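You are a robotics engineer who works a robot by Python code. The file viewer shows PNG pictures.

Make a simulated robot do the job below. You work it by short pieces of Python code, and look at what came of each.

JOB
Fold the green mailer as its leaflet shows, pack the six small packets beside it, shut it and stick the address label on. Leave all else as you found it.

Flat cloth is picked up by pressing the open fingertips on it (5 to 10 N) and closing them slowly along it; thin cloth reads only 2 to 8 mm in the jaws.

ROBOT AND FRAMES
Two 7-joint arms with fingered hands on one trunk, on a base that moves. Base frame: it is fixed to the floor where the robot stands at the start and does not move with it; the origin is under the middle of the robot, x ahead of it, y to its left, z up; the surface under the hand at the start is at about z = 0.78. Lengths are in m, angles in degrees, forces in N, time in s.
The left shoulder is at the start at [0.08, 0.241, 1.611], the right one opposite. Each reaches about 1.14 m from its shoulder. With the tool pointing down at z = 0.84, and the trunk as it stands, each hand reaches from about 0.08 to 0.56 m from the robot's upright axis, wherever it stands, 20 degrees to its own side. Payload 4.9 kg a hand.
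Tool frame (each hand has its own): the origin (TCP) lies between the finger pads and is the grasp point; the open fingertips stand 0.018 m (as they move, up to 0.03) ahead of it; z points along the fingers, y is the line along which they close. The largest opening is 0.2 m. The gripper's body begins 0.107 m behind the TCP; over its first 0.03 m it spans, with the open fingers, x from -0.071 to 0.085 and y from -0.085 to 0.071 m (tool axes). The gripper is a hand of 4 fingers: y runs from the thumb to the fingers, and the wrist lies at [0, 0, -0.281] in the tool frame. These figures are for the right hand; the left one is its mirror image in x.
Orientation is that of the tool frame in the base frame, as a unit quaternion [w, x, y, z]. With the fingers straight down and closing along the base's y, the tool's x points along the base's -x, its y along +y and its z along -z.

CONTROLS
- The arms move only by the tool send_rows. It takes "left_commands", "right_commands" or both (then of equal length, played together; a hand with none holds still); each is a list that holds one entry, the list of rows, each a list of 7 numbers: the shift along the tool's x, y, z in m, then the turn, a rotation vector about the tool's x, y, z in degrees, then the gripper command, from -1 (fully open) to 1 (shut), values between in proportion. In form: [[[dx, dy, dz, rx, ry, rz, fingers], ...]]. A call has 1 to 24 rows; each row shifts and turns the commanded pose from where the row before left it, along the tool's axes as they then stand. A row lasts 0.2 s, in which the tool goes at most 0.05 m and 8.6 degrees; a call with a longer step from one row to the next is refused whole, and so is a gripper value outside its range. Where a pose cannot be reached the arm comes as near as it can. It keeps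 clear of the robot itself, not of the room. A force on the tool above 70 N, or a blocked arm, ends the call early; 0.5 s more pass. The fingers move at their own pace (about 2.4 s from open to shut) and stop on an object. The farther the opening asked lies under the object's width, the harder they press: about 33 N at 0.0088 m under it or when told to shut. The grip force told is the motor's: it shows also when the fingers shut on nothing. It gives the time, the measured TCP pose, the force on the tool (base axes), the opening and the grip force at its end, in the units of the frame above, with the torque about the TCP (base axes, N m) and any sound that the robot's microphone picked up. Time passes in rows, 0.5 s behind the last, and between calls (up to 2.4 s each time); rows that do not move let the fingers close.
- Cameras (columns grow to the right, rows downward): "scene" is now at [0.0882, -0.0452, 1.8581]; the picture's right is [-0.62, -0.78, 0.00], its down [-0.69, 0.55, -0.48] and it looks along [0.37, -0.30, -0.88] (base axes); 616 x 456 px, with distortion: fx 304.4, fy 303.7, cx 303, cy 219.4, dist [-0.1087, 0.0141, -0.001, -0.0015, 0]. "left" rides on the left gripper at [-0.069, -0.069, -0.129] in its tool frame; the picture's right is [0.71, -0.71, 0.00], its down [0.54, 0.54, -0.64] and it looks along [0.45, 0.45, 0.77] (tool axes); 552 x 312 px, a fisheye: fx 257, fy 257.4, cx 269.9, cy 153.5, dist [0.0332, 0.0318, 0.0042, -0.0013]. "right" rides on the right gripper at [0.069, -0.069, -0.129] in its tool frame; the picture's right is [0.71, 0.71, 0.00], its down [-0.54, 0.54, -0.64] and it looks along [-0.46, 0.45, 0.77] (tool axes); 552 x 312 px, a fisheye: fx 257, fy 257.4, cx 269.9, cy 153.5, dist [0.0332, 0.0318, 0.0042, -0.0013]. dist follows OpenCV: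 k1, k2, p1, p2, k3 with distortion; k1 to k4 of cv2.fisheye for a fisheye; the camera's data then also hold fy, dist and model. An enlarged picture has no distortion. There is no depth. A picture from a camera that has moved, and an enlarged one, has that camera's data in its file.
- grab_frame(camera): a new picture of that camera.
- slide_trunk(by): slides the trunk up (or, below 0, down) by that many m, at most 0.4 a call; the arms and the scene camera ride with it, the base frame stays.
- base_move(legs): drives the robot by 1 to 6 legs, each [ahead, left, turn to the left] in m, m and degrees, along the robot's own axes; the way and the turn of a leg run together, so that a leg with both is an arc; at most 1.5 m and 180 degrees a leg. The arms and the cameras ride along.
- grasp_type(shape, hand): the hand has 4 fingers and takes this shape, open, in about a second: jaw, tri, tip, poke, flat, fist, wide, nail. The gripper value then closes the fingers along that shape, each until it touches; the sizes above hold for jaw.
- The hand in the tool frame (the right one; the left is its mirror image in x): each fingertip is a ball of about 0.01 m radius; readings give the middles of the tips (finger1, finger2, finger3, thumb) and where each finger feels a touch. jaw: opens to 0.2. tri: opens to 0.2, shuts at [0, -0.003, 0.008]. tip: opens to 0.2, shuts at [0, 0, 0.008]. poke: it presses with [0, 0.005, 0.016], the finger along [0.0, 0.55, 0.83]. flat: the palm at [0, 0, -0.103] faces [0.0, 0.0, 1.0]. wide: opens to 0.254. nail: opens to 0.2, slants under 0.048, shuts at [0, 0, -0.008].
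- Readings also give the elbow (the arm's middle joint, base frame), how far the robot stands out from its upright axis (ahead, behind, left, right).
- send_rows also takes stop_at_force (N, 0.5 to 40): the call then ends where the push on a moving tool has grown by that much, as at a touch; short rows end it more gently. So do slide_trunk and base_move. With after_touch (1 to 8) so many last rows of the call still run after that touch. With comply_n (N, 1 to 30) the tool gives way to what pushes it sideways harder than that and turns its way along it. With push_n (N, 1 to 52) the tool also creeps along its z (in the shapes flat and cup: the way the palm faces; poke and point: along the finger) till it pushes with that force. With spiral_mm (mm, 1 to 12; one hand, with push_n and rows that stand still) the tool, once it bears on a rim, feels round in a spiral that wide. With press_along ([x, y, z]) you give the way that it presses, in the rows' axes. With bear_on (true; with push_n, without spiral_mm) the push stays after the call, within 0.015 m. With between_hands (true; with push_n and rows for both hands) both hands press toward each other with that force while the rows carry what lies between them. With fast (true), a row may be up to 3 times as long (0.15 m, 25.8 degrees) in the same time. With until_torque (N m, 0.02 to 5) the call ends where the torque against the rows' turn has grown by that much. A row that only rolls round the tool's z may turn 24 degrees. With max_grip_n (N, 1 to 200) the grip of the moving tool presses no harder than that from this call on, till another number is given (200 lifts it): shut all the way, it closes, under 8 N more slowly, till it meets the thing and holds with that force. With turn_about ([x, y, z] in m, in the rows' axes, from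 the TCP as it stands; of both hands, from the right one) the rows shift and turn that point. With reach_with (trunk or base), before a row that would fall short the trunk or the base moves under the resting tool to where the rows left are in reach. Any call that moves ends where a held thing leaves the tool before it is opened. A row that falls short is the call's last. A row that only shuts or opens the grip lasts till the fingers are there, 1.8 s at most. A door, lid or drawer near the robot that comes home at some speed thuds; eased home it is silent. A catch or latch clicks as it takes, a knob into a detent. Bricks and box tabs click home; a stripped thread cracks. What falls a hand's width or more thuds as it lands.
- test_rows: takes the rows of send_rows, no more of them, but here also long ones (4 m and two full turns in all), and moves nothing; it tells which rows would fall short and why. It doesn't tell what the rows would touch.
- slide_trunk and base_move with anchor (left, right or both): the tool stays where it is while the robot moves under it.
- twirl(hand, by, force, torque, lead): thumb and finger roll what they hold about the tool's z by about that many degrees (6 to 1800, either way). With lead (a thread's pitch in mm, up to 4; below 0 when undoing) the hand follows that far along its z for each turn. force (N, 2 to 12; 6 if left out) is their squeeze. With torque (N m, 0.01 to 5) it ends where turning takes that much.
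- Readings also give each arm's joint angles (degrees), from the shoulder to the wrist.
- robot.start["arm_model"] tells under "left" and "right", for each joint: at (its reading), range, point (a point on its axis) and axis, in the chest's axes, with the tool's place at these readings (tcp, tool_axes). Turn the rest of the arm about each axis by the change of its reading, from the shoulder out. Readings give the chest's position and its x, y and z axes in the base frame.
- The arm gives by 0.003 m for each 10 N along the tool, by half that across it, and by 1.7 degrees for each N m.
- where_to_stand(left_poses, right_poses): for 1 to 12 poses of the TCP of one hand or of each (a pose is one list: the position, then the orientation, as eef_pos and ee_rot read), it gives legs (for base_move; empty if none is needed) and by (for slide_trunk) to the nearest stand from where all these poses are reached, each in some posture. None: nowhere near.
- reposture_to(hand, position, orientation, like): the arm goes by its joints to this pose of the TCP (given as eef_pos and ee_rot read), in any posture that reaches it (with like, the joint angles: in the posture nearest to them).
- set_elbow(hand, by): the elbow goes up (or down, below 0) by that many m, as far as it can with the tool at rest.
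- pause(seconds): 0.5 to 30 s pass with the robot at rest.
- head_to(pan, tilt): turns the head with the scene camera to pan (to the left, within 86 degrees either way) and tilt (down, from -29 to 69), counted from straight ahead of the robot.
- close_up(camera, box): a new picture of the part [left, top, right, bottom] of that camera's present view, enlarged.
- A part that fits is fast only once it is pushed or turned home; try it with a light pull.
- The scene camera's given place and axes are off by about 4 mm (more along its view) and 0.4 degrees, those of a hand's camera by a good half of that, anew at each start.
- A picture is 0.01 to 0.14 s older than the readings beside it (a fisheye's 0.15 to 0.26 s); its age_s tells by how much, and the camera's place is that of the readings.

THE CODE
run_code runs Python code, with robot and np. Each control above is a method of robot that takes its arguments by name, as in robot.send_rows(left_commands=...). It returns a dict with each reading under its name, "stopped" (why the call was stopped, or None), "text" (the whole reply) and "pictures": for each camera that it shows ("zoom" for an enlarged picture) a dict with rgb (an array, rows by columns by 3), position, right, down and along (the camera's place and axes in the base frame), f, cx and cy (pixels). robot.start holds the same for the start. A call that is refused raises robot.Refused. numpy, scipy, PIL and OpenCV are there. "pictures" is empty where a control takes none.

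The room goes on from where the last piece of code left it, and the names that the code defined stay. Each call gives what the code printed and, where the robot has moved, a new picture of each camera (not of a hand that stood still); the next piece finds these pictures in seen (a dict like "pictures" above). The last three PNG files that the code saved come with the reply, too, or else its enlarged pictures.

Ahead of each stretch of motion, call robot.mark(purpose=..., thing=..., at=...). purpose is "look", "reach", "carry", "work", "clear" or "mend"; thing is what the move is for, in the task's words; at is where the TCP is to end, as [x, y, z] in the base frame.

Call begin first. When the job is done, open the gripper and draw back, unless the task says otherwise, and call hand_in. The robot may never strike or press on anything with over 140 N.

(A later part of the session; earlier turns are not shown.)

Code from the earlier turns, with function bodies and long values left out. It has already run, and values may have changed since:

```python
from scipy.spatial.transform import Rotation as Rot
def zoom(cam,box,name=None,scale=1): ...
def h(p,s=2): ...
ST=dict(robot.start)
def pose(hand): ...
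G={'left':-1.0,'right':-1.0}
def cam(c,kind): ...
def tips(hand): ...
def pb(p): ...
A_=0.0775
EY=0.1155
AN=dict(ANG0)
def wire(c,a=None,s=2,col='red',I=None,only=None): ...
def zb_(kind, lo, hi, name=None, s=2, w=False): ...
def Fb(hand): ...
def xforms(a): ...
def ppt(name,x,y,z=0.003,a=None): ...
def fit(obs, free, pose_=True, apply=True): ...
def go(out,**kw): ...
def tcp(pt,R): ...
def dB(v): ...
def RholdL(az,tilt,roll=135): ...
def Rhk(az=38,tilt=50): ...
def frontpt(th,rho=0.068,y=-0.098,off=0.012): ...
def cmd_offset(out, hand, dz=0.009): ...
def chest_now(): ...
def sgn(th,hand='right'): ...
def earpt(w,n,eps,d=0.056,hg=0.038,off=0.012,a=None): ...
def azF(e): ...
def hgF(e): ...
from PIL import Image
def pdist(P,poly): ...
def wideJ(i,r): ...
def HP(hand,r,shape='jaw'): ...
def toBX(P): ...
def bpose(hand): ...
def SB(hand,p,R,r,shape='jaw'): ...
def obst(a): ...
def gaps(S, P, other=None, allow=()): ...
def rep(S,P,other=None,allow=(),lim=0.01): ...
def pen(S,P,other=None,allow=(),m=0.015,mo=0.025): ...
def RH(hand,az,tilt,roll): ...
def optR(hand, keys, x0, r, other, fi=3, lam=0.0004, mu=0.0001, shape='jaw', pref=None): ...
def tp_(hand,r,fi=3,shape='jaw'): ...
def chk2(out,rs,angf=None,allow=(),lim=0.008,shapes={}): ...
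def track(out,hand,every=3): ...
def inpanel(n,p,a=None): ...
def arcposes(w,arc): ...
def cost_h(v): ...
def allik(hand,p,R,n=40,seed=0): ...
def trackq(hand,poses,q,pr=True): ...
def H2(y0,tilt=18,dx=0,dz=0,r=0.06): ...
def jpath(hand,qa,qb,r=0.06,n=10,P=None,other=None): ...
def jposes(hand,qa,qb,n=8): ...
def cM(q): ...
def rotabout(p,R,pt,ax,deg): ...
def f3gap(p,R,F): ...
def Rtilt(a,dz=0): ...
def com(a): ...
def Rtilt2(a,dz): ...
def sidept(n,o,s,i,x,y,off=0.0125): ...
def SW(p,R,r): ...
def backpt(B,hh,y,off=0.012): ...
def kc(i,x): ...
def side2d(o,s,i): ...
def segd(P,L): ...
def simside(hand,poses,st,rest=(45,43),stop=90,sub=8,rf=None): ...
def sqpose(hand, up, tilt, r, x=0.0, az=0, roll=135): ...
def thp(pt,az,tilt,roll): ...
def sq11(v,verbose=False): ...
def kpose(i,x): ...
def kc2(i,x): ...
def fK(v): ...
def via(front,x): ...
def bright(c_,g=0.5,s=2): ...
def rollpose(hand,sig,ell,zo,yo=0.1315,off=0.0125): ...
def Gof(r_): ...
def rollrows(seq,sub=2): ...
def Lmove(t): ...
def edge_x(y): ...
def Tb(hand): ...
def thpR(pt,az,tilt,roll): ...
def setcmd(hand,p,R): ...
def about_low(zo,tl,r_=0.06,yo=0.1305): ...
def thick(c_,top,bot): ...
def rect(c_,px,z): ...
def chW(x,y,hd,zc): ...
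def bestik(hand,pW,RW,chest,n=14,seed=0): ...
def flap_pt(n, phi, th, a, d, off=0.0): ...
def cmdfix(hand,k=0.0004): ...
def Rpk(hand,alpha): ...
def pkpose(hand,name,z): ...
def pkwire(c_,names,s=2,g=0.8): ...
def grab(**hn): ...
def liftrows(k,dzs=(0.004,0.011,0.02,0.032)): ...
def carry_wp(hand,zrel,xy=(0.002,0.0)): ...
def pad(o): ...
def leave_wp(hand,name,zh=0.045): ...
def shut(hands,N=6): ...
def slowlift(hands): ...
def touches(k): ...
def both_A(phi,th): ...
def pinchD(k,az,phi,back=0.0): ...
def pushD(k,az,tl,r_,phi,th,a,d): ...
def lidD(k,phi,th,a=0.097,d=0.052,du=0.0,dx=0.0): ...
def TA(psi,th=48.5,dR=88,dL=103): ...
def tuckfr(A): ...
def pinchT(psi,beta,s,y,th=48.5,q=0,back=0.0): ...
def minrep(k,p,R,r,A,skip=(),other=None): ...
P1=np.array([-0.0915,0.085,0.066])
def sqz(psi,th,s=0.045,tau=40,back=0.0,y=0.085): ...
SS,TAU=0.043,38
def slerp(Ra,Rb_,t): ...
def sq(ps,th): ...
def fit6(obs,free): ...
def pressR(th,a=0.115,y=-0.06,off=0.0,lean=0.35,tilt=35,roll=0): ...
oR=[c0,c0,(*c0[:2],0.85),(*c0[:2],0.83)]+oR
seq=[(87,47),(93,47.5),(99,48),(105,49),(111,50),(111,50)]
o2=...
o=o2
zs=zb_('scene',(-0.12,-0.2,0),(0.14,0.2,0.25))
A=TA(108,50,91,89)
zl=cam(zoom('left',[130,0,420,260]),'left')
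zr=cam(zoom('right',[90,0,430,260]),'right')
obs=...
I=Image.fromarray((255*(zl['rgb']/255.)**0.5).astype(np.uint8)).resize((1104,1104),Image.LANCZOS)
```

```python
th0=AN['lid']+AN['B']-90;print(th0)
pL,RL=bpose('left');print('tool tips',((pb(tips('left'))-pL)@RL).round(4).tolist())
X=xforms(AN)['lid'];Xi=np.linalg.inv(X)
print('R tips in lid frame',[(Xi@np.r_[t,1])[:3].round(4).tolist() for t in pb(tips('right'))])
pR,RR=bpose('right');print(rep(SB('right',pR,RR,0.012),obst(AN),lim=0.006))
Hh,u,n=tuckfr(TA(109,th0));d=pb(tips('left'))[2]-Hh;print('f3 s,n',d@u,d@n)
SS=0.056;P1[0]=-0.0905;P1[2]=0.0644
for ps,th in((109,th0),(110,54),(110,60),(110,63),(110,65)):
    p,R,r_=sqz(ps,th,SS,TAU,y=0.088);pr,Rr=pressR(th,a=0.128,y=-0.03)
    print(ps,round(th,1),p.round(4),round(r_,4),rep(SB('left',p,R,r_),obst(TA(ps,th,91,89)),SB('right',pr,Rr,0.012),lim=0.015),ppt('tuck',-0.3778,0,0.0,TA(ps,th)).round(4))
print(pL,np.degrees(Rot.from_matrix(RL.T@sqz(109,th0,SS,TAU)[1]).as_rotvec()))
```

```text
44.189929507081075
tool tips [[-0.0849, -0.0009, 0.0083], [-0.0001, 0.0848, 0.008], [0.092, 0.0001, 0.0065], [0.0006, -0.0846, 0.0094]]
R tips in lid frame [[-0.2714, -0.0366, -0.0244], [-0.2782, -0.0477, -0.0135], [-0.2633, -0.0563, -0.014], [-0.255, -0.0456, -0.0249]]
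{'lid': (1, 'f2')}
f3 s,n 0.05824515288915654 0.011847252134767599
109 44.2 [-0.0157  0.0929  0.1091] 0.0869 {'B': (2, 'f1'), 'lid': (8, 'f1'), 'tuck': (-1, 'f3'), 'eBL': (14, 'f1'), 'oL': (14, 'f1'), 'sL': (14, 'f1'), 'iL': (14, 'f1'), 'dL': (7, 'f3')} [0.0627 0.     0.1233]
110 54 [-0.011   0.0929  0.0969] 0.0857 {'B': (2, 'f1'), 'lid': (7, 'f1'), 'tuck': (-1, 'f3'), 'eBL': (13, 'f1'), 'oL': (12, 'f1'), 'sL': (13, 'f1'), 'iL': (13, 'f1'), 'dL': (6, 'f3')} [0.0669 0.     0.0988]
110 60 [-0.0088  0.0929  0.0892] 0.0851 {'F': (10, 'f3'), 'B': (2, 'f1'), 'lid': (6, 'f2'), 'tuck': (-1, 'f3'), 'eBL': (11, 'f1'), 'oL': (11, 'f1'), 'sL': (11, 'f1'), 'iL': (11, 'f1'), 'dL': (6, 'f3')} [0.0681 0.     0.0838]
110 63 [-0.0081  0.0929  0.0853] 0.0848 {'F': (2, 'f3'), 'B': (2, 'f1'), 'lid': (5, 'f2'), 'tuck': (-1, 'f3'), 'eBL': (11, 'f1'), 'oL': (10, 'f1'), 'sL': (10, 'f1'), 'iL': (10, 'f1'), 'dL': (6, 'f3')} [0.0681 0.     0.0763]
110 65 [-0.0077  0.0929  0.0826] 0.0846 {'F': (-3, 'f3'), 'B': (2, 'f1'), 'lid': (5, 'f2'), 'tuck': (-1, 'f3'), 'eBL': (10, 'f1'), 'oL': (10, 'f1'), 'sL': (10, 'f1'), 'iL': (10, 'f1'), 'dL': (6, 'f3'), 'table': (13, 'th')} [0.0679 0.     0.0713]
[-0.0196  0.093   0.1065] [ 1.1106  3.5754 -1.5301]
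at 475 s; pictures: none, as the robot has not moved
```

```python
for k in ('left','right'): setcmd(k,*o[k][-1][:2])
pL,RL=bpose('left');pR,RR=bpose('right');gL=G['left']
def slope(th): e=sqz(110,th,0.057,TAU)[1][:,0];return np.degrees(np.arctan2(e[2],e[0]))
def Lp(th,f=1.0):
    p=pL+RL[:,0]*0.003*f;Q=pL+RL@np.array([-0.0846,0,0.008])+RL[:,0]*0.003*f
    return rotabout(p,RL,Q,[0,1,0],slope(th0)-slope(th))
thv=[46,49,52,55,58,60.5,62.5]
o2={'left':[(*tcp(*Lp(t)),gL) for t in thv],'right':[]}
for i,t in enumerate(thv):
    f=(i+1)/len(thv);p,R=pressR(t,a=0.118+0.010*f,y=-0.052+0.022*f,off=0.001)
    o2['right'].append((*tcp(p,slerp(RR,R,min(1,f*2))),0.96))
print([np.round(pb(x[0]),4).tolist() for x in o2['right']],pR)
chk2(o2,{'left':0.0846,'right':0.012},angf=lambda i:TA(113,thv[i],91,89),lim=0.004)
robot.mark(purpose='work',thing='lid of the green mailer',at=list(map(float,o2['right'][-1][0])))
r=go(o2,stop_at_force=9);o=o2
for k in ('left','right'): print(k,pb(tips(k)).round(4).tolist(),Fb(k),Tb(k))
zs=zb_('scene',(-0.12,-0.2,0),(0.14,0.2,0.25))
A=TA(110,62.5,91,89)
wire(zs,A).save('a.png')
zl=cam(zoom('left',[130,0,440,290]),'left')
def gam(c,g=0.55,s=2): return Image.fromarray((255*(c['rgb']/255.)**g).astype(np.uint8)).resize((int(c['rgb'].shape[1]*s),int(c['rgb'].shape[0]*s)),Image.LANCZOS)
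gam(zl).save('b.png')
```

```text
[[-0.0021, -0.0436, 0.1852], [0.0039, -0.0405, 0.1821], [0.0098, -0.0373, 0.1786], [0.0156, -0.0342, 0.1747], [0.0212, -0.031, 0.1705], [0.0259, -0.0279, 0.1668], [0.0299, -0.0248, 0.1639]] [-0.015  -0.0529  0.1792]
0 [('left', {'B': (1, 'f1'), 'tuck': (0, 'f3')}), ('right', {'lid': (0, 'f2')})]
1 [('left', {'B': (1, 'f1'), 'tuck': (0, 'f3')}), ('right', {'lid': (0, 'f3')})]
2 [('left', {'B': (1, 'f1'), 'tuck': (1, 'f3')}), ('right', {'lid': (0, 'f3')})]
3 [('left', {'B': (1, 'f1'), 'tuck': (1, 'f3')}), ('right', {'lid': (0, 'f3')})]
4 [('left', {'B': (1, 'f1'), 'tuck': (2, 'f3')}), ('right', {'lid': (0, 'f3')})]
5 [('left', {'B': (1, 'f1'), 'lid': (4, 'f1'), 'tuck': (2, 'f3')}), ('right', {'lid': (0, 'f3')})]
6 [('left', {'F': (1, 'f3'), 'B': (1, 'f1'), 'lid': (3, 'f1'), 'tuck': (2, 'f3')}), ('right', {'lid': (0, 'f3')})]
left err mm [ 2.2  0.3 -1.5] deg 0.69
right err mm [-1.1  0.4  0.4] deg 0.29
left p [ 0.653  -0.7296  0.8642] F [-1.2, 0.1, 0.2] T [0.02, 0.02, 0.05] w 0.1495 0.0 q [79.2, 62.0, -130.1, 124.2, 60.1, -41.1, -39.7] el [0.7066, -1.2944, 1.197]
right p [ 0.6484 -0.6068  0.9443] F [0.3, 0.0, 1.1] T [-0.03, 0.02, -0.01] w 0.0048 0.0 q [59.7, 61.4, -113.8, 125.4, 59.9, -53.9, 62.0] el [1.0276, -0.1716, 1.2006]
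  > left_touch: [-, -, [0.0759, 0.0003, 0.0093], -]
left [[-0.0921, 0.0915, 0.0645], [-0.0201, 0.0212, 0.1301], [0.0742, 0.082, 0.091], [0.0039, 0.1509, 0.0248]] [1.1771 0.2536 0.2   ] [-0.0133 -0.025   0.05  ]
right [[0.0311, -0.0094, 0.1647], [0.0449, -0.0201, 0.1592], [0.0331, -0.0289, 0.1516], [0.019, -0.0192, 0.1543]] [-0.287  -0.0873  1.1   ] [ 0.0345 -0.0104 -0.01  ]
at 478 s; pictures: scene, right, left, a.png, b.png
```

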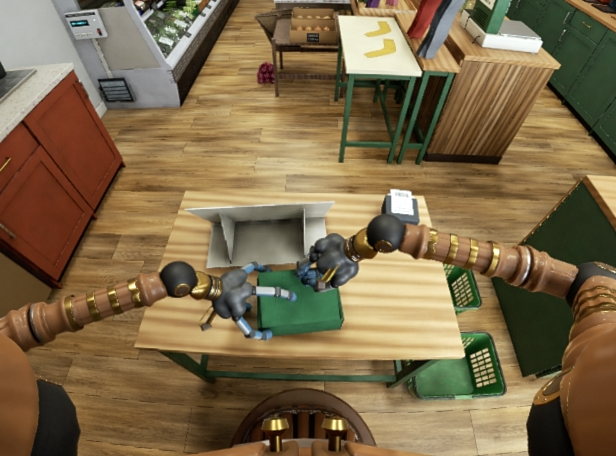

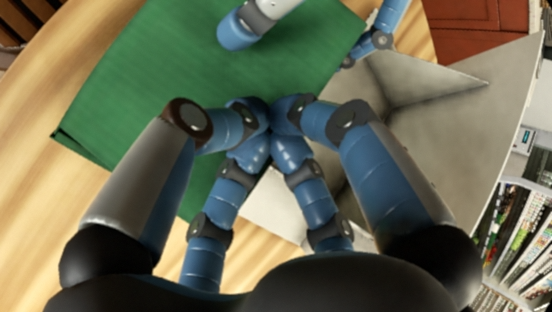

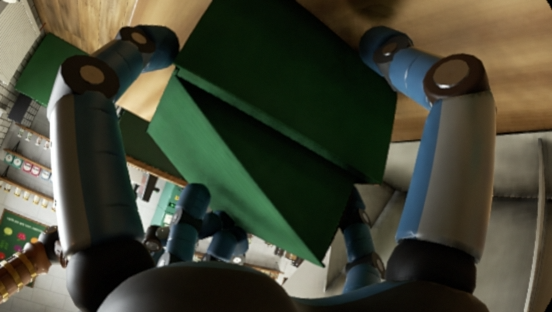

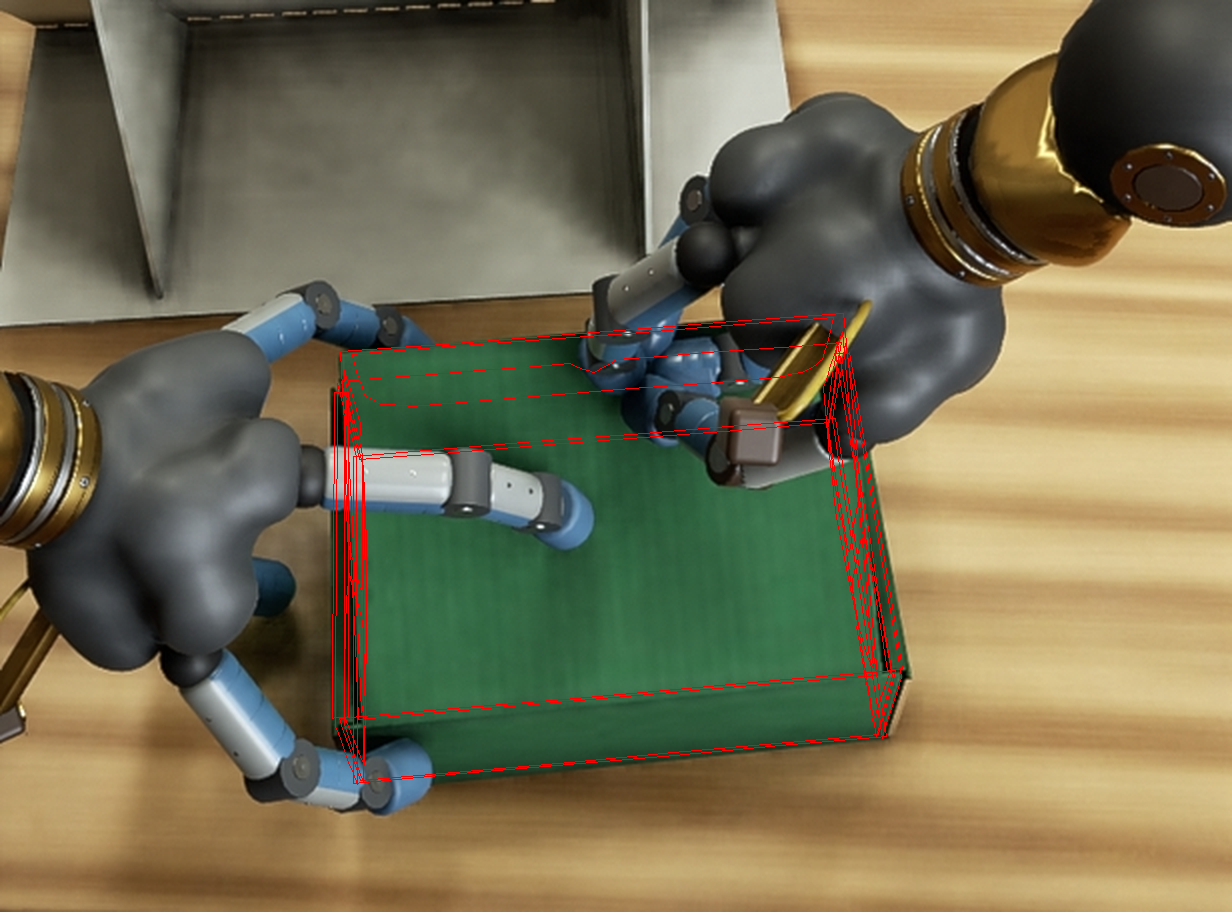

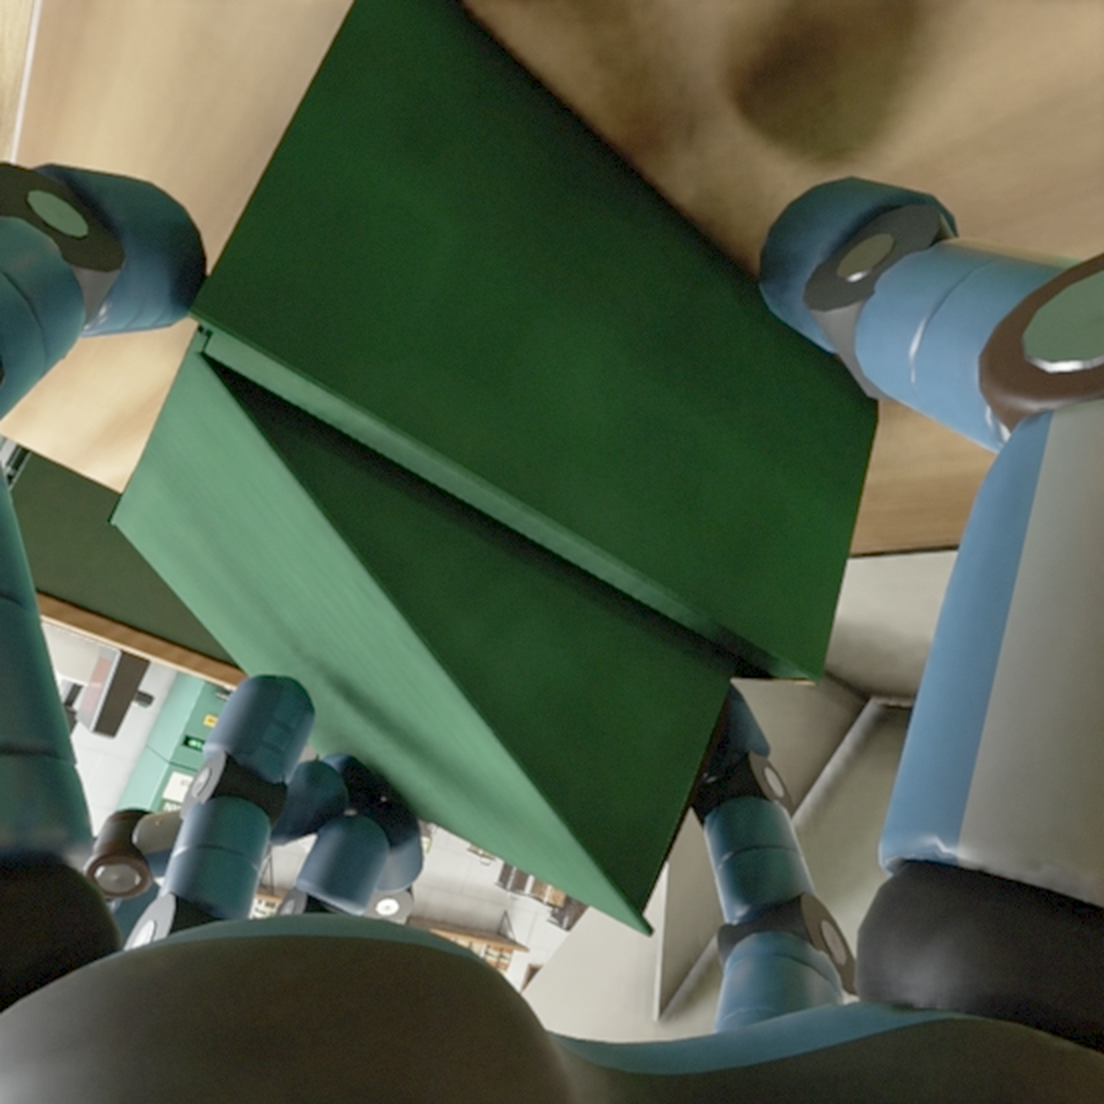

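```python
for k in ('left','right'): setcmd(k,*o[k][-1][:2])
pL,RL=bpose('left');cL=o['left'][-1];zt=RL[:,2]
RRr=[(*tcp(*pressR(t,a=0.128,y=-0.03,off=0.0)),0.96) for t in (65,67.5,70,71,71,71,71,72)]
LL=[cL,cL,cL,cL,(*tcp(pL+[0.004,0.001,0.003],RL),-0.65),(*tcp(pL+[0.006,0.006,0.009],RL),-0.8),(*tcp(pL+[0.006,0.018,0.022],RL),-0.85),(*tcp(pL+[0.004,0.034,0.036],RL),-0.85)]
o2={'left':LL,'right':RRr}
chk2({'left':LL},{'left':lambda i:[0.0846]*4+[0.092,0.1,0.1025,0.1025] and ([0.0846]*4+[0.092,0.1,0.1025,0.1025])[i],'right':0.012},angf=lambda i:TA(110 if i<5 else 98,70,91,89),lim=0.008)
r=go(o2,stop_at_force=12);o=o2
for k in ('left','right'): print(k,pb(tips(k)).round(4).tolist(),Fb(k),Tb(k))
zs=zb_('scene',(-0.12,-0.2,0),(0.14,0.2,0.25))
A=TA(97,72,91,89)
wire(zs,A).save('a.png')
zl=cam(zoom('left',[130,0,440,290]),'left');gam(zl).save('b.png')
```

```text
0 [('left', {'F': (1, 'f3'), 'B': (1, 'f1'), 'lid': (3, 'f1'), 'tuck': (-2, 'f3'), 'eBL': (8, 'f1'), 'oL': (6, 'f1'), 'sL': (7, 'f1'), 'iL': (7, 'f1'), 'dL': (7, 'f1')})]
1 [('left', {'F': (1, 'f3'), 'B': (1, 'f1'), 'lid': (3, 'f1'), 'tuck': (-2, 'f3'), 'eBL': (8, 'f1'), 'oL': (6, 'f1'), 'sL': (7, 'f1'), 'iL': (7, 'f1'), 'dL': (7, 'f1')})]
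2 [('left', {'F': (1, 'f3'), 'B': (1, 'f1'), 'lid': (3, 'f1'), 'tuck': (-2, 'f3'), 'eBL': (8, 'f1'), 'oL': (6, 'f1'), 'sL': (7, 'f1'), 'iL': (7, 'f1'), 'dL': (7, 'f1')})]
3 [('left', {'F': (1, 'f3'), 'B': (1, 'f1'), 'lid': (3, 'f1'), 'tuck': (-2, 'f3'), 'eBL': (8, 'f1'), 'oL': (6, 'f1'), 'sL': (7, 'f1'), 'iL': (7, 'f1'), 'dL': (7, 'f1')})]
4 [('left', {'F': (6, 'f3'), 'B': (5, 'f1'), 'lid': (6, 'f1'), 'oL': (8, 'f1')})]
left err mm [ 1.2  1.2 -1.8] deg 0.67
right err mm [-0.9 -2.2  0.3] deg 0.32
left p [ 0.6383 -0.76    0.8999] F [-0.3, 0.6, 0.3] T [-0.04, 0.02, 0.02] w 0.1837 0.1 q [81.0, 67.7, -127.9, 127.3, 66.6, -40.7, -42.4] el [0.7067, -1.32, 1.2382]
right p [ 0.6378 -0.6062  0.9246] F [-0.3, 0.1, 1.9] T [0.04, -0.01, -0.01] w 0.0039 0.1 q [57.3, 61.4, -113.3, 120.8, 64.5, -52.9, 59.8] el [1.0081, -0.1728, 1.2046]
  > right_touch: [-, -, [-0.0135, 0.0039, 0.0113], -]
left [[-0.1043, 0.1259, 0.0987], [-0.0172, 0.0404, 0.1769], [0.0987, 0.1133, 0.1277], [0.0115, 0.1986, 0.0514]] [ 0.4617 -0.4867  0.3   ] [ 0.0441 -0.0075  0.02  ]
right [[0.0414, -0.0069, 0.145], [0.0549, -0.0176, 0.1387], [0.0425, -0.0263, 0.1304], [0.0287, -0.0167, 0.1353]] [ 0.3161 -0.0083  1.9   ] [-0.0412 -0.0021 -0.01  ]
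at 482 s; pictures: scene, right, left, a.png, b.png
```

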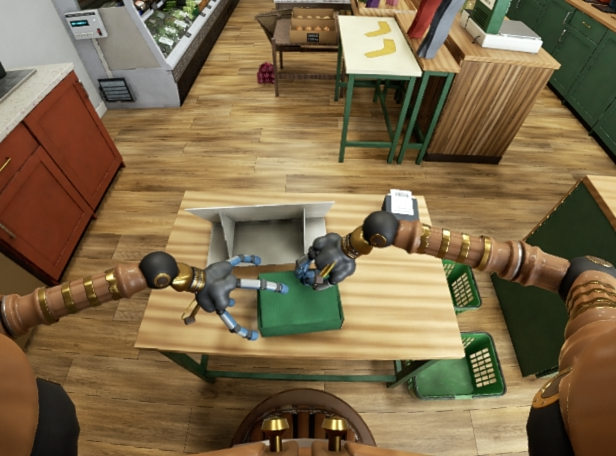

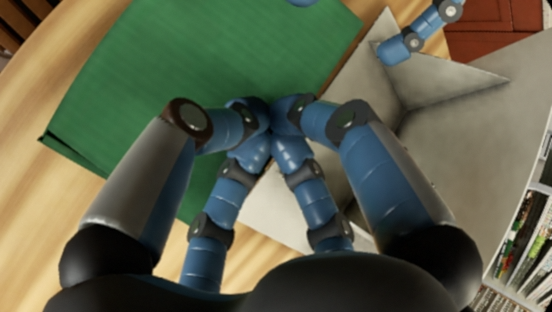

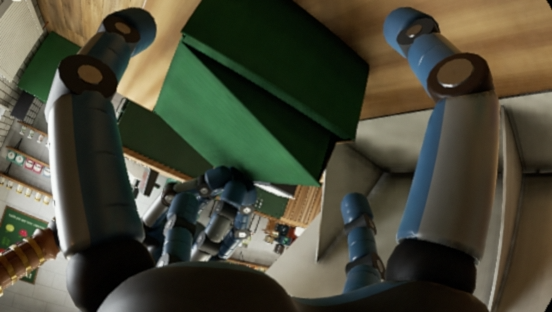

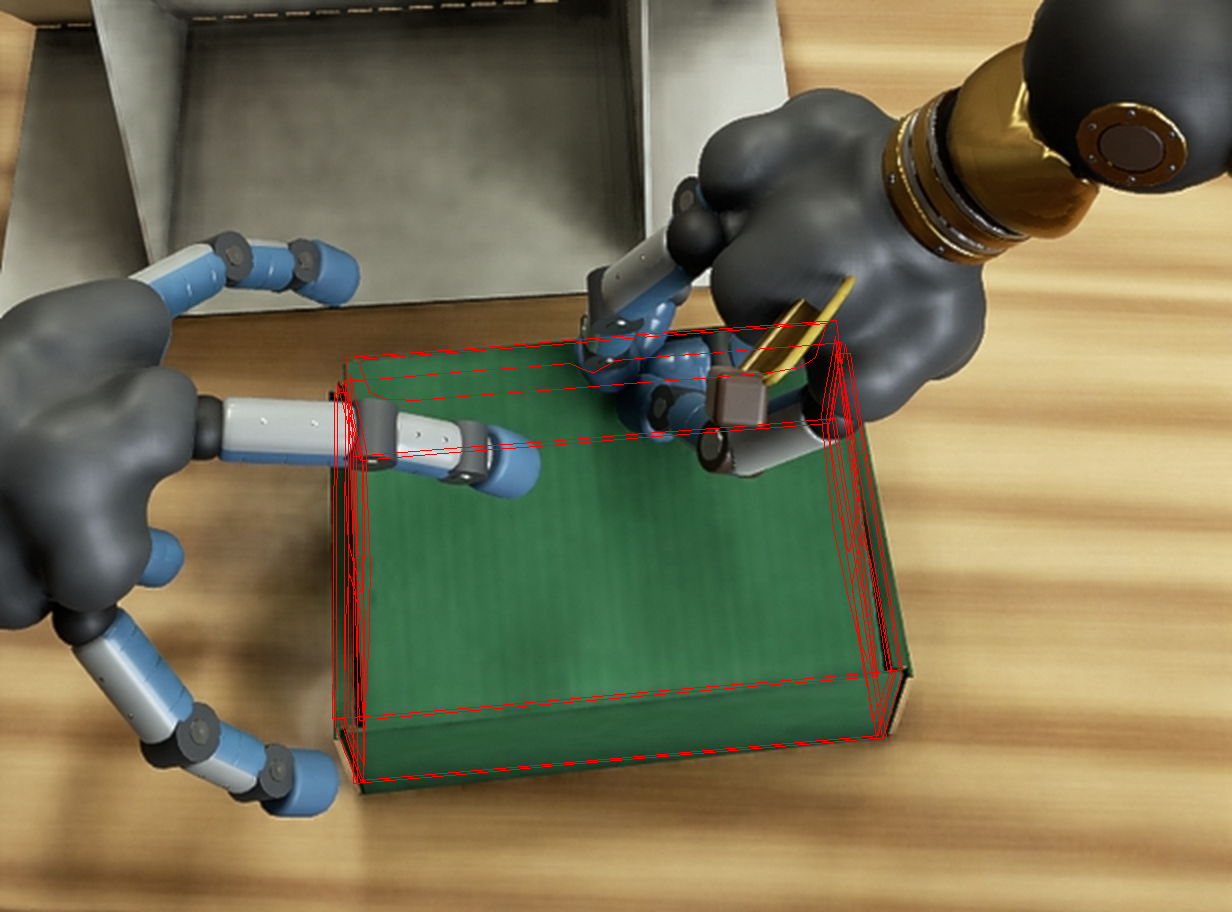

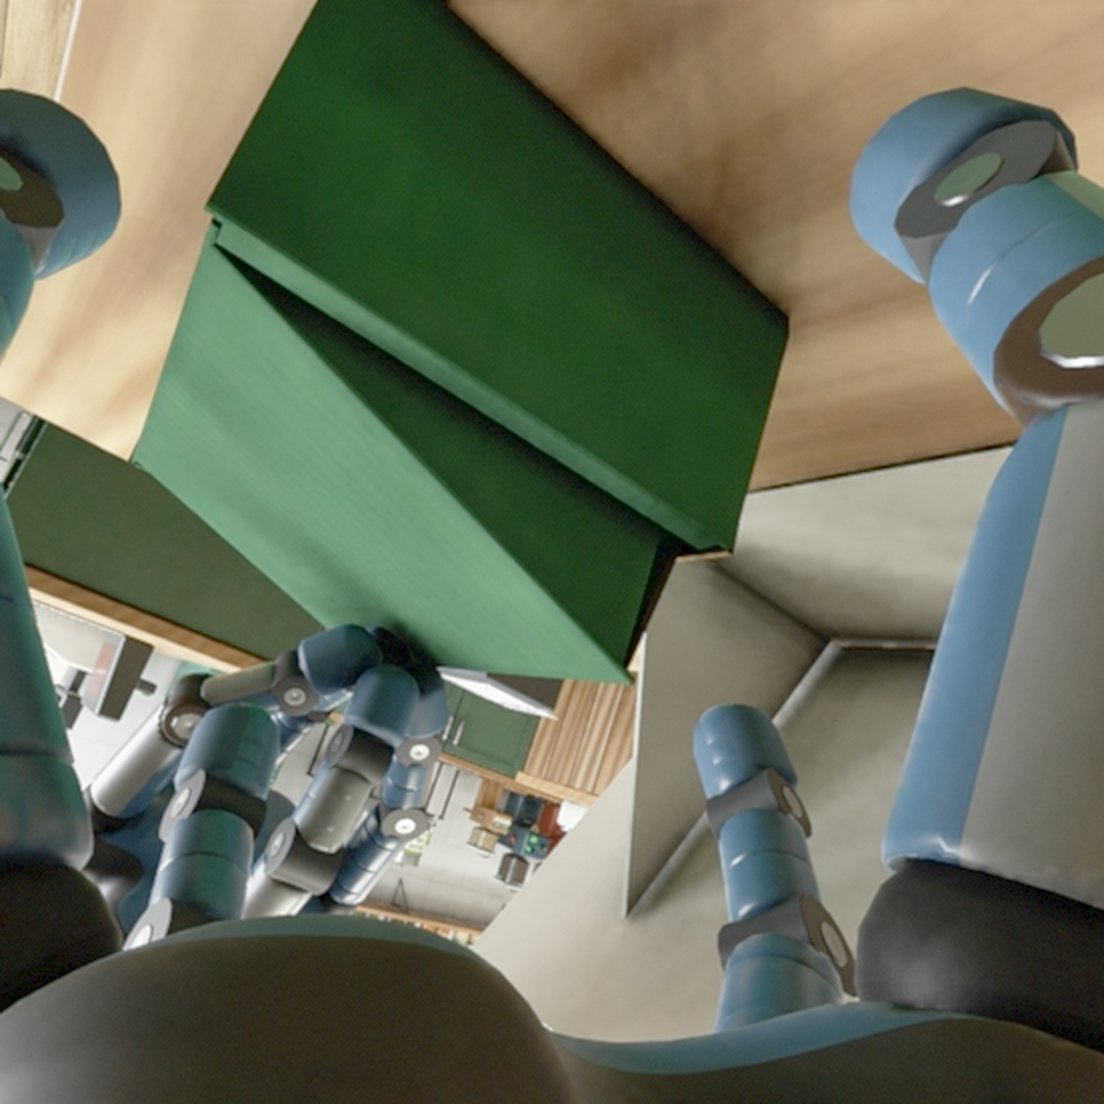

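```python
setcmd('right',*o['right'][-1][:2])
o2={'right':[(*tcp(*pressR(t,a=0.126,y=-0.028,off=0.0)),0.96) for t in (75,78,81,84,86.5,88.5,90,91)]}
robot.mark(purpose='work',thing='lid of the green mailer',at=list(map(float,o2['right'][-1][0])))
r=go(o2,stop_at_force=8);o['right']=o2['right']
for k in ('right',): print(k,pb(tips(k)).round(4).tolist(),Fb(k),Tb(k))
zs=zb_('scene',(-0.12,-0.2,0),(0.14,0.2,0.15))
A=TA(90,90,90,90)
Image.fromarray(zs['rgb']).resize((1232,912),Image.LANCZOS).save('a.png')
zl=cam(zoom('left',[160,0,410,200]),'left');gam(zl).save('b.png')
```

```text
right err mm [-0.9 -1.   1.5] deg 0.41
right p [ 0.628  -0.604   0.8847] F [1.0, 0.3, 1.7] T [0.03, -0.03, 0.0] w 0.0043 0.1 q [53.6, 60.2, -113.2, 111.9, 73.2, -52.4, 54.3] el [0.9879, -0.1859, 1.1947]
  > right_touch: [-, -, [-0.0117, -0.0005, 0.0113], -]
right [[0.0515, -0.0062, 0.1051], [0.0642, -0.0168, 0.0973], [0.0513, -0.0271, 0.0913], [0.0378, -0.0159, 0.0969]] [-0.8694 -0.5781  1.7   ] [-0.0374  0.02    0.    ]
at 485 s; pictures: scene, right, a.png, b.png
```

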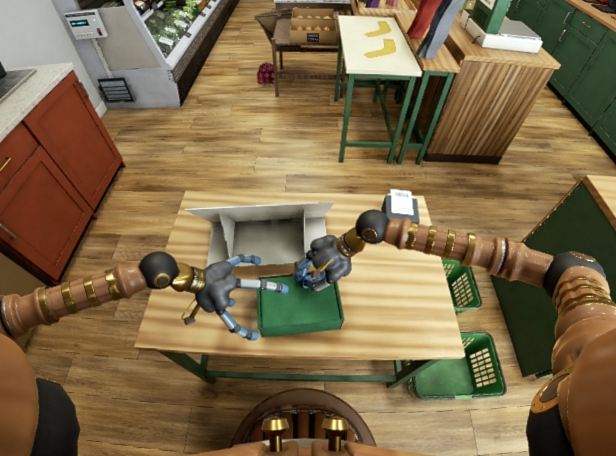

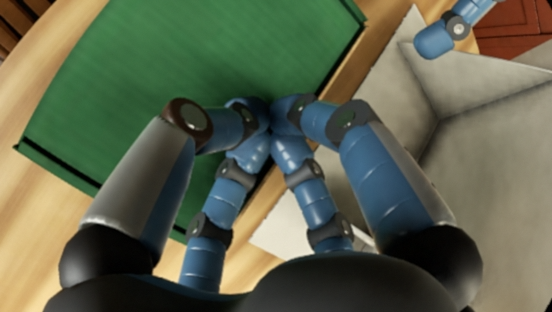

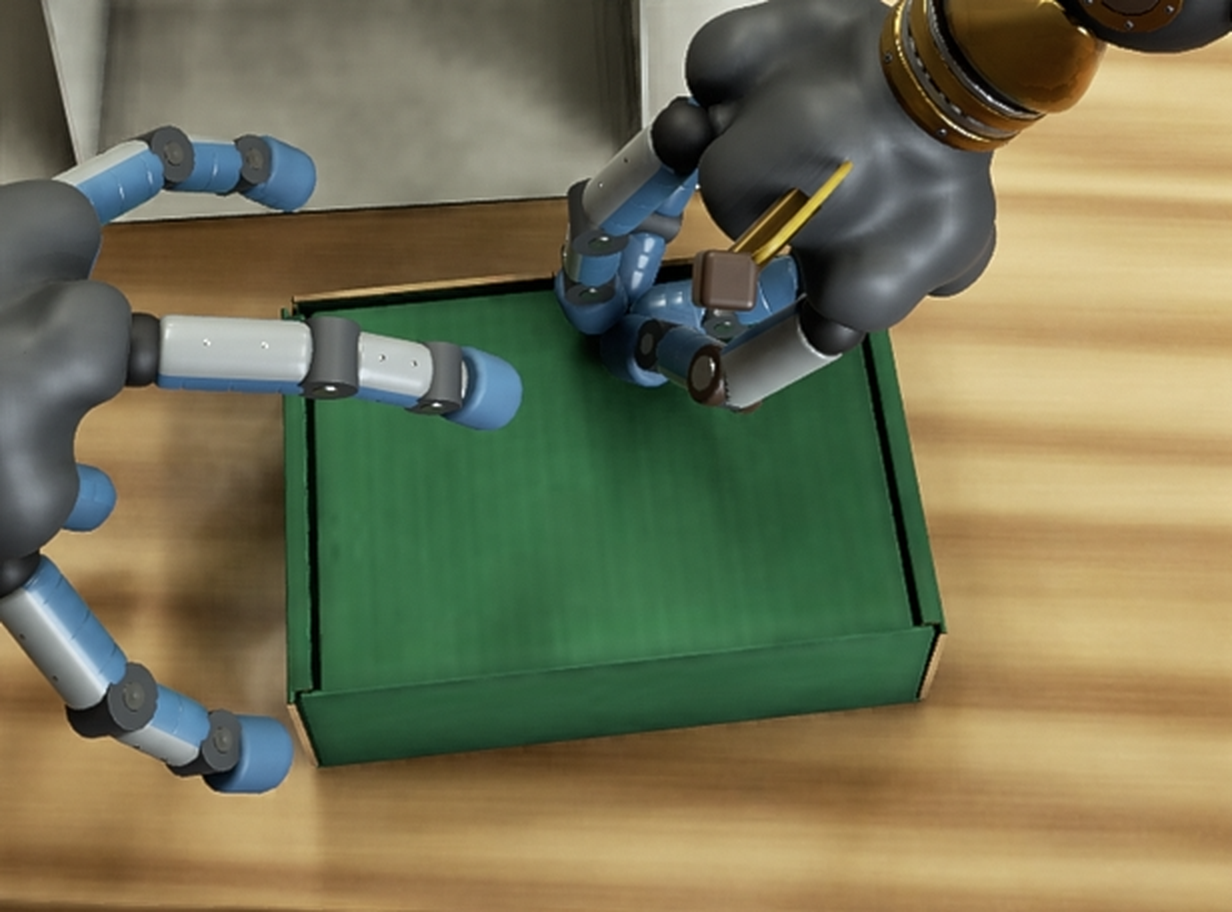

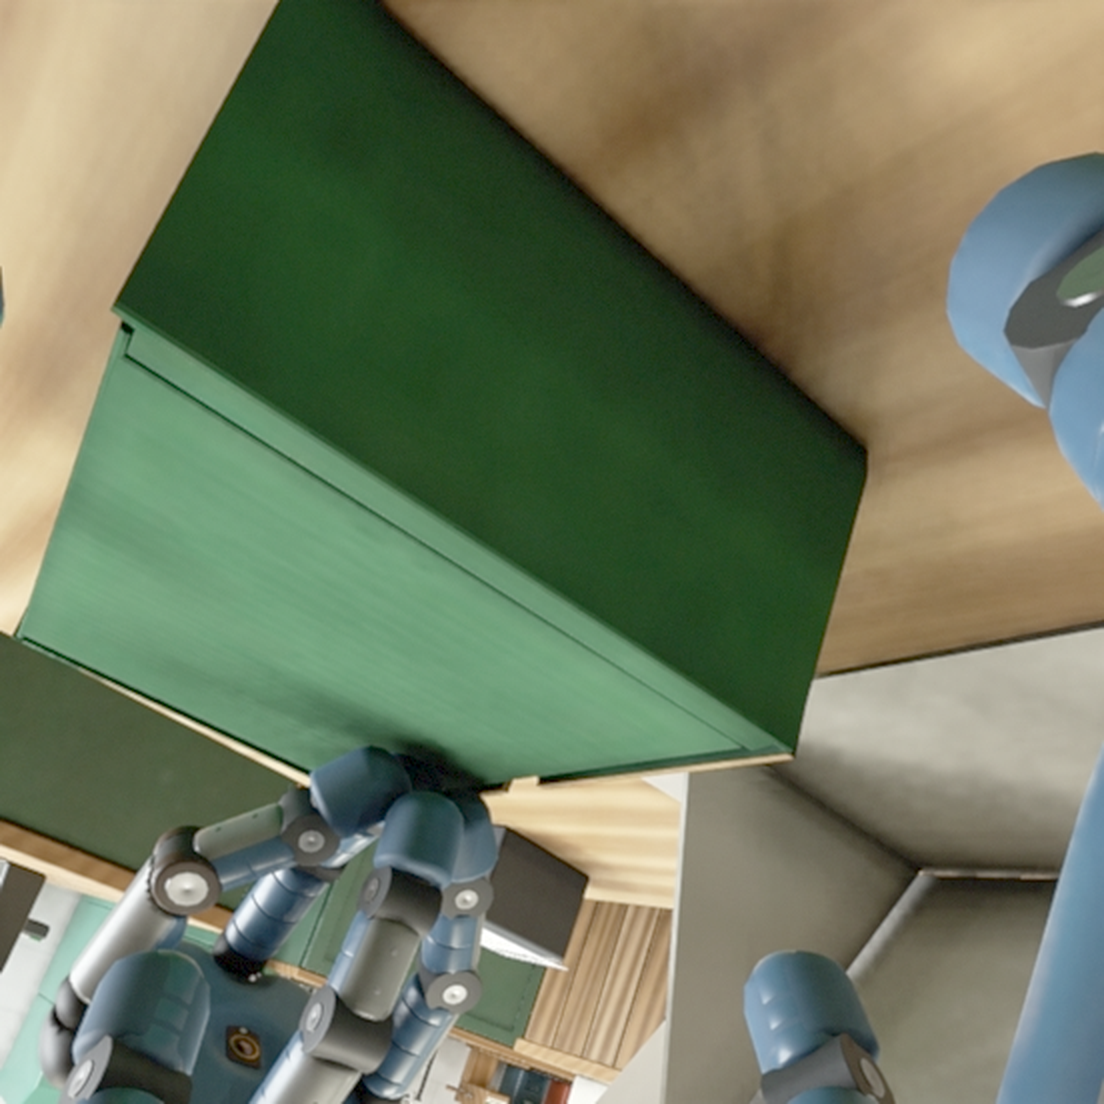

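```python
import linecache
print({k:v for k,v in ST.items() if k not in('text','pictures') and not k.startswith(('left','right'))})
print({k:v for k,v in robot.start.items() if k not in('text','pictures','arm_model')})
```

```text
{'stopped': None, 'time_s': 484.6, 'trunk travel left (down, up)': [-0.449, 0.391], 'robot x, y, heading': [1.1033, -0.7995, 158.1], 'stands out': [0.592, 0.3, 0.721, 0.602], 'chest position': [1.0999, -0.7974, 1.4312], 'chest axes': [[-0.9281, 0.3723, -0.0032], [-0.3723, -0.9281, -0.0006], [-0.0032, 0.0006, 1.0]], 'head pan, tilt': [0.1, 52.0], 'arm_model': {'left': {'at': [-30.31, 21.86, -4.12, 93.57, 1.68, -115.21, 124.86], 'range': [[-107.0, 107.0], [-66.0, 124.0], [-147.0, 147.0], [2.0, 147.0], [-164.0, 164.0], [-115.0, 115.0], [-172.0, 172.0]], 'point': [[0.0739, 0.245, 0.1101], [0.0743, 0.2448, -0.0002], [0.1179, 0.2193, -0.1245], [0.2511, 0.1379, -0.399], [0.3642, 0.0606, -0.3792], [0.5719, -0.0841, -0.2578], [0.5723, -0.0844, -0.3278]], 'axis': [[-0.0035, 0.0024, 1.0], [-0.5047, -0.8633, 0.0003], [-0.3247, 0.1901, 0.9265], [-0.5608, -0.8275, -0.0268], [-0.7399, 0.5154, -0.4323], [-0.5715, -0.8206, -0.0003], [-0.0059, 0.0038, 1.0]], 'slides': [False, False, False, False, False, False, False], 'tcp': [0.5735, -0.0852, -0.5385], 'tool_axes': [[-1.0, -0.0001, -0.0059], [-0.0001, 1.0, -0.0038], [0.0059, -0.0038, -1.0]]}, 'right': {'at': [60.52, 17.89, -23.13, 88.82, 7.2, -105.07, -126.5], 'range': [[-107.0, 107.0], [-66.0, 124.0], [-147.0, 147.0], [2.0, 147.0], [-164.0, 164.0], [-115.0, 115.0], [-172.0, 172.0]], 'point': [[0.0739, -0.2368, 0.1113], [0.0743, -0.2371, 0.001], [0.095, -0.2733, -0.1265], [0.1753, -0.3812, -0.4122], [0.2834, -0.4676, -0.4165], [0.5008, -0.6286, -0.3416], [0.5012, -0.6289, -0.4116]], 'axis': [[0.0035, -0.0024, -1.0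], [-0.8705, -0.4921, -0.0019], [0.1545, -0.2697, -0.9505], [-0.6171, -0.7776, 0.1203], [0.7746, -0.5734, 0.2669], [-0.5949, -0.8038, -0.0005], [0.0061, -0.0039, -1.0]], 'slides': [False, False, False, False, False, False, False], 'tcp': [0.5025, -0.6297, -0.6223], 'tool_axes': [[-1.0, 0.0001, -0.0061], [0.0001, 1.0, -0.0039], [0.0061, -0.0039, -1.0]]}}, 'cut short': 'leg 1, 2, 3', 'stopped in row 6 (left hand)': "the force on the tool changed by as much as was asked; the commanded pose now lies on the row's line, as far along as the tool got", 'stopped in row 9 (right hand)': "the force on the tool changed by as much as was asked; the commanded pose now lies on the row's line, as far along as the tool got", 'stopped in row 5 (left hand)': "the force on the tool changed by as much as was asked; the commanded pose now lies on the row's line, as far along as the tool got", 'heard': 'click, click', 'stopped in row 4 (left hand)': 'the held thing left the tool; the commanded pose is now the measured one', 'stopped in row 11 (right hand)': 'the held thing left the tool; the commanded pose is now the measured one', 'stopped in row 10 (right hand)': 'the held thing left the tool; the commanded pose is now the measured one'}
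{'stopped': None, 'time_s': 0.0, 'left_eef_pos': [0.581, -0.0896, 1.0675], 'left_ee_rot': [-0.001, 0.001, 1.0, 0.002], 'left_force': [0.1, -0.2, 0.0], 'left_wrist_torque': [0.0, 0.01, 0.0], 'left_gripper_width': 0.1996, 'left_grasp_force': 0.1, 'left_shape': 'jaw', 'left_fingertips': [[-0.1104, 0.0002, 0.0081], [0.0002, 0.1102, 0.0083], [0.11, -0.0005, 0.0086], [0.0, -0.1098, 0.0082]], 'left_joint angles': [-30.3, 21.9, -4.1, 93.6, 1.7, -115.2, 124.9], 'left_elbow': [0.2558, 0.1342, 1.2115], 'right_eef_pos': [0.5104, -0.6345, 0.9822], 'right_ee_rot': [-0.001, 0.0, 1.0, 0.002], 'right_force': [-0.3, 0.4, -1.0], 'right_wrist_torque': [0.0, -0.01, 0.01], 'right_gripper_width': 0.2002, 'right_grasp_force': 0.1, 'right_shape': 'jaw', 'right_fingertips': [[0.1089, -0.0002, 0.0077], [0.0003, 0.1083, 0.0077], [-0.1087, 0.0005, 0.0085], [0.0001, -0.111, 0.0083]], 'right_joint angles': [60.5, 17.9, -23.1, 88.8, 7.2, -105.1, -126.5], 'right_elbow': [0.1791, -0.3836, 1.1971], 'trunk travel left (down, up)': [-0.628, 0.212], 'robot x, y, heading': [-0.0003, 0.0057, 0.0], 'stands out': [0.702, 0.3, 0.344, 0.755], 'chest position': [0.0062, -0.0042, 1.6114], 'chest axes': [[1.0, 0.0001, -0.0035], [-0.0001, 1.0, 0.0024], [0.0035, -0.0024, 1.0]], 'head pan, tilt': [-38.3, 61.3]}
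at 485 s; pictures: none, as the robot has not moved
```

```python
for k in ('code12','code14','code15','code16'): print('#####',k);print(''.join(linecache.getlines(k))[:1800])
AN.update(TA(90,90,90,90))
obs=[(zs,h((319,689)),'lid',(-0.156,0.1077,0.0)),(zs,h((912,625)),'lid',(-0.156,-0.1077,0.0)),(zs,h((319,767)),'B',(-A_,EY,0.0)),(zs,h((919,698)),'B',(-A_,-EY,0.0)),(zs,h((945,630)),'oR',(-A_,-0.198,0.0)),(zs,h((288,701)),'oL',(-A_,0.198,0.0)),(zs,h((294,297)),'F',(0.155,EY,0.0)),(zs,h((283,313)),'oL',(A_,0.198,0.0))]
fit(obs,['B','F'])
wire(zs,only=('F','B','lid','oL','oR')).save('a.png')
```

```text
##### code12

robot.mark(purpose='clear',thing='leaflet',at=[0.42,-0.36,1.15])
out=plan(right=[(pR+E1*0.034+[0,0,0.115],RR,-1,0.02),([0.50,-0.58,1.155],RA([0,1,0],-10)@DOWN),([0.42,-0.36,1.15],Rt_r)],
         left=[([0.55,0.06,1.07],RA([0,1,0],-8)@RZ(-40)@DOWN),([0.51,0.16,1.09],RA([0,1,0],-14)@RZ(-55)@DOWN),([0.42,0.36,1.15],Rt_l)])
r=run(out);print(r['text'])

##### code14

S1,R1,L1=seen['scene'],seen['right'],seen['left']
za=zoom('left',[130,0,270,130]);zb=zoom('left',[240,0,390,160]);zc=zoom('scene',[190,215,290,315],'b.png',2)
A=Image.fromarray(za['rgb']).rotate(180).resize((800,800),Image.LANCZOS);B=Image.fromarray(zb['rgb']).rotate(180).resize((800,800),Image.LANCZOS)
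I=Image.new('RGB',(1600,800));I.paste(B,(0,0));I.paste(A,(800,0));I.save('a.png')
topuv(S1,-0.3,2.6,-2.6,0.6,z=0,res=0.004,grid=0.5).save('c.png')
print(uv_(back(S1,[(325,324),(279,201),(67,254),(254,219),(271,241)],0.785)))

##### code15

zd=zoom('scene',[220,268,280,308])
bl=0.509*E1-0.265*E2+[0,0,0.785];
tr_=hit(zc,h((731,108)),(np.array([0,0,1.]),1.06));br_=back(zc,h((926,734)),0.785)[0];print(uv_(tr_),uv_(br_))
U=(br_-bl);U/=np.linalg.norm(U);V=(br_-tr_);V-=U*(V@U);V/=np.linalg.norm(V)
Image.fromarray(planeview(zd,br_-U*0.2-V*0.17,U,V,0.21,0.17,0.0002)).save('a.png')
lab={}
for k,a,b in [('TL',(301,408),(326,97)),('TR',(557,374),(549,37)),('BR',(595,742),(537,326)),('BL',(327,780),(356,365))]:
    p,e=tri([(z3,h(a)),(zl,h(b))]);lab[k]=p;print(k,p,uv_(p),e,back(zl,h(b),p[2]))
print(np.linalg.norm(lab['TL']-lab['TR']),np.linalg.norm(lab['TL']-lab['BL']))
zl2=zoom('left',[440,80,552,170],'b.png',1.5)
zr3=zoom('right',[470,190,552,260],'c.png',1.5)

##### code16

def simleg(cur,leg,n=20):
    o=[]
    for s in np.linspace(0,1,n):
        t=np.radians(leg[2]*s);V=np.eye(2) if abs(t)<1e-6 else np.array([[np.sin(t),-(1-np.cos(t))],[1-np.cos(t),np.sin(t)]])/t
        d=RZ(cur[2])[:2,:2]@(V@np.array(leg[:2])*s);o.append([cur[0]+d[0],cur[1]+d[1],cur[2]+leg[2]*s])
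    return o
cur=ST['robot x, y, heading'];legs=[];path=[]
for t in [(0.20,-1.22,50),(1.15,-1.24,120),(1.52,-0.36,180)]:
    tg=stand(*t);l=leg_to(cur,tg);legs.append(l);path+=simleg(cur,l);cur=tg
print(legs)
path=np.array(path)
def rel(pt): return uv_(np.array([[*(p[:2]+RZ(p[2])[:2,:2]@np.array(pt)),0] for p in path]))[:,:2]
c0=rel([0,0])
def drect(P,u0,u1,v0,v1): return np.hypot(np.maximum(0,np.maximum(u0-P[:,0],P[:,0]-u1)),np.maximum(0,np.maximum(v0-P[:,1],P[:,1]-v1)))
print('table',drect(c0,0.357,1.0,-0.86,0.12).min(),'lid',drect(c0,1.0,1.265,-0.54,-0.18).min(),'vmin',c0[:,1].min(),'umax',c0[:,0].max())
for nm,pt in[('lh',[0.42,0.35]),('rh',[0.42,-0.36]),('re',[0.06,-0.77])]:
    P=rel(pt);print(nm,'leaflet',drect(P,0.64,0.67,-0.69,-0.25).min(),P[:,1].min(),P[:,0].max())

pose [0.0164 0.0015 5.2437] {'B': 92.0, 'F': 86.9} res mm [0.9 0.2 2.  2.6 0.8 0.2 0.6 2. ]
at 485 s; pictures: a.png
```

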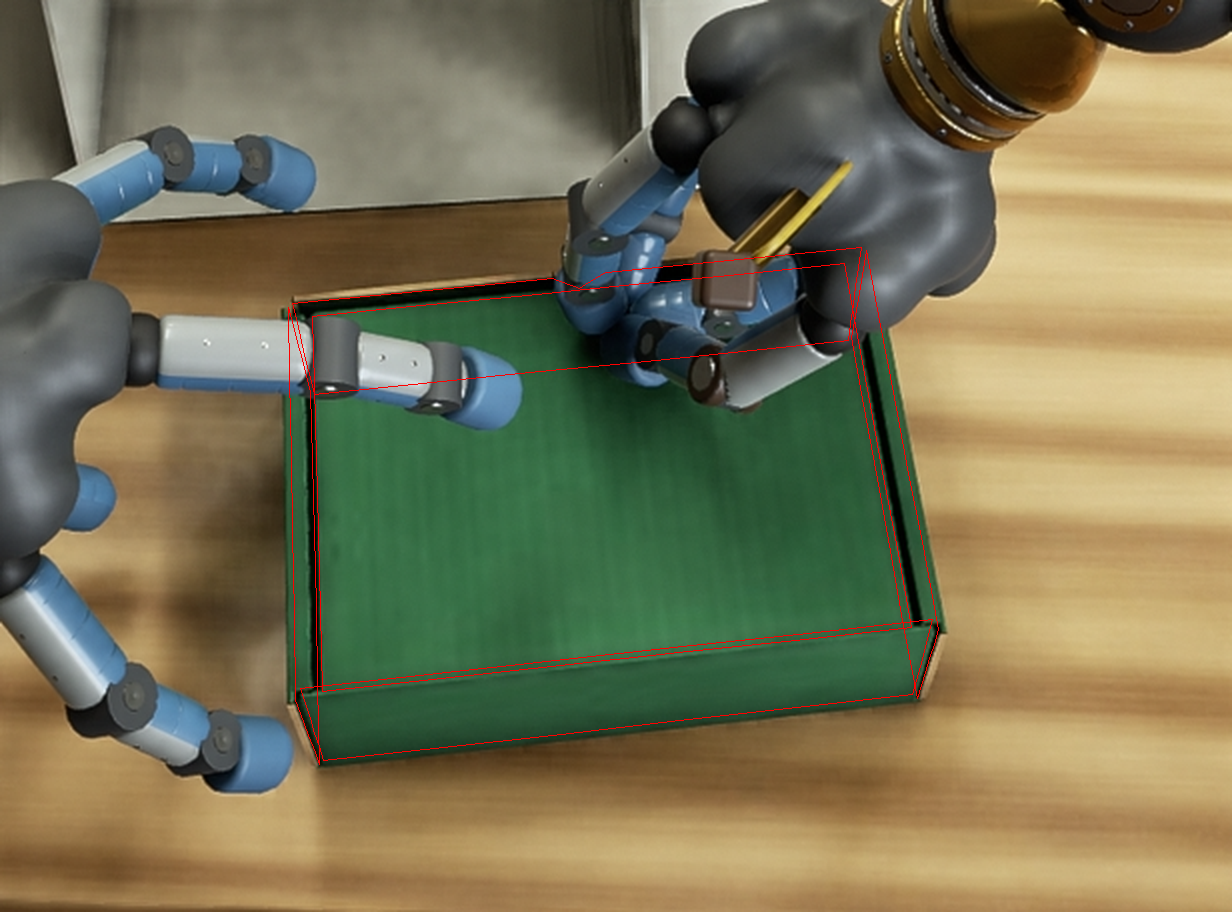

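```python
setcmd('right',*o['right'][-1][:2]);p,R=pose('right')
o2={'right':[(p-[0,0,0.0025],R,0.96),(p-[0,0,0.005],R,0.96)]}
r=go(o2,stop_at_force=4);o['right']=o2['right']
print(pb(tips('right')).round(4).tolist(),Fb('right'))
zl=cam(zoom('left',[160,0,410,200]),'left');gam(zl).save('b.png')
```

```text
right err mm [-0.2  0.8  1.2] deg 0.37
right p [ 0.6287 -0.6022  0.8794] F [-0.4, 0.0, 3.0] T [-0.01, 0.01, 0.02] w 0.0043 0.1 q [53.8, 59.9, -113.5, 111.6, 73.1, -52.1, 53.8] el [0.9906, -0.1882, 1.1921]
  > right_touch: [-, -, [-0.0123, -0.001, 0.0128], -]
[[0.0521, -0.0088, 0.0999], [0.0646, -0.0197, 0.092], [0.0511, -0.0283, 0.0868], [0.0382, -0.0182, 0.0917]] [0.3853 0.1076 3.    ]
at 485 s; pictures: scene, right, b.png
```

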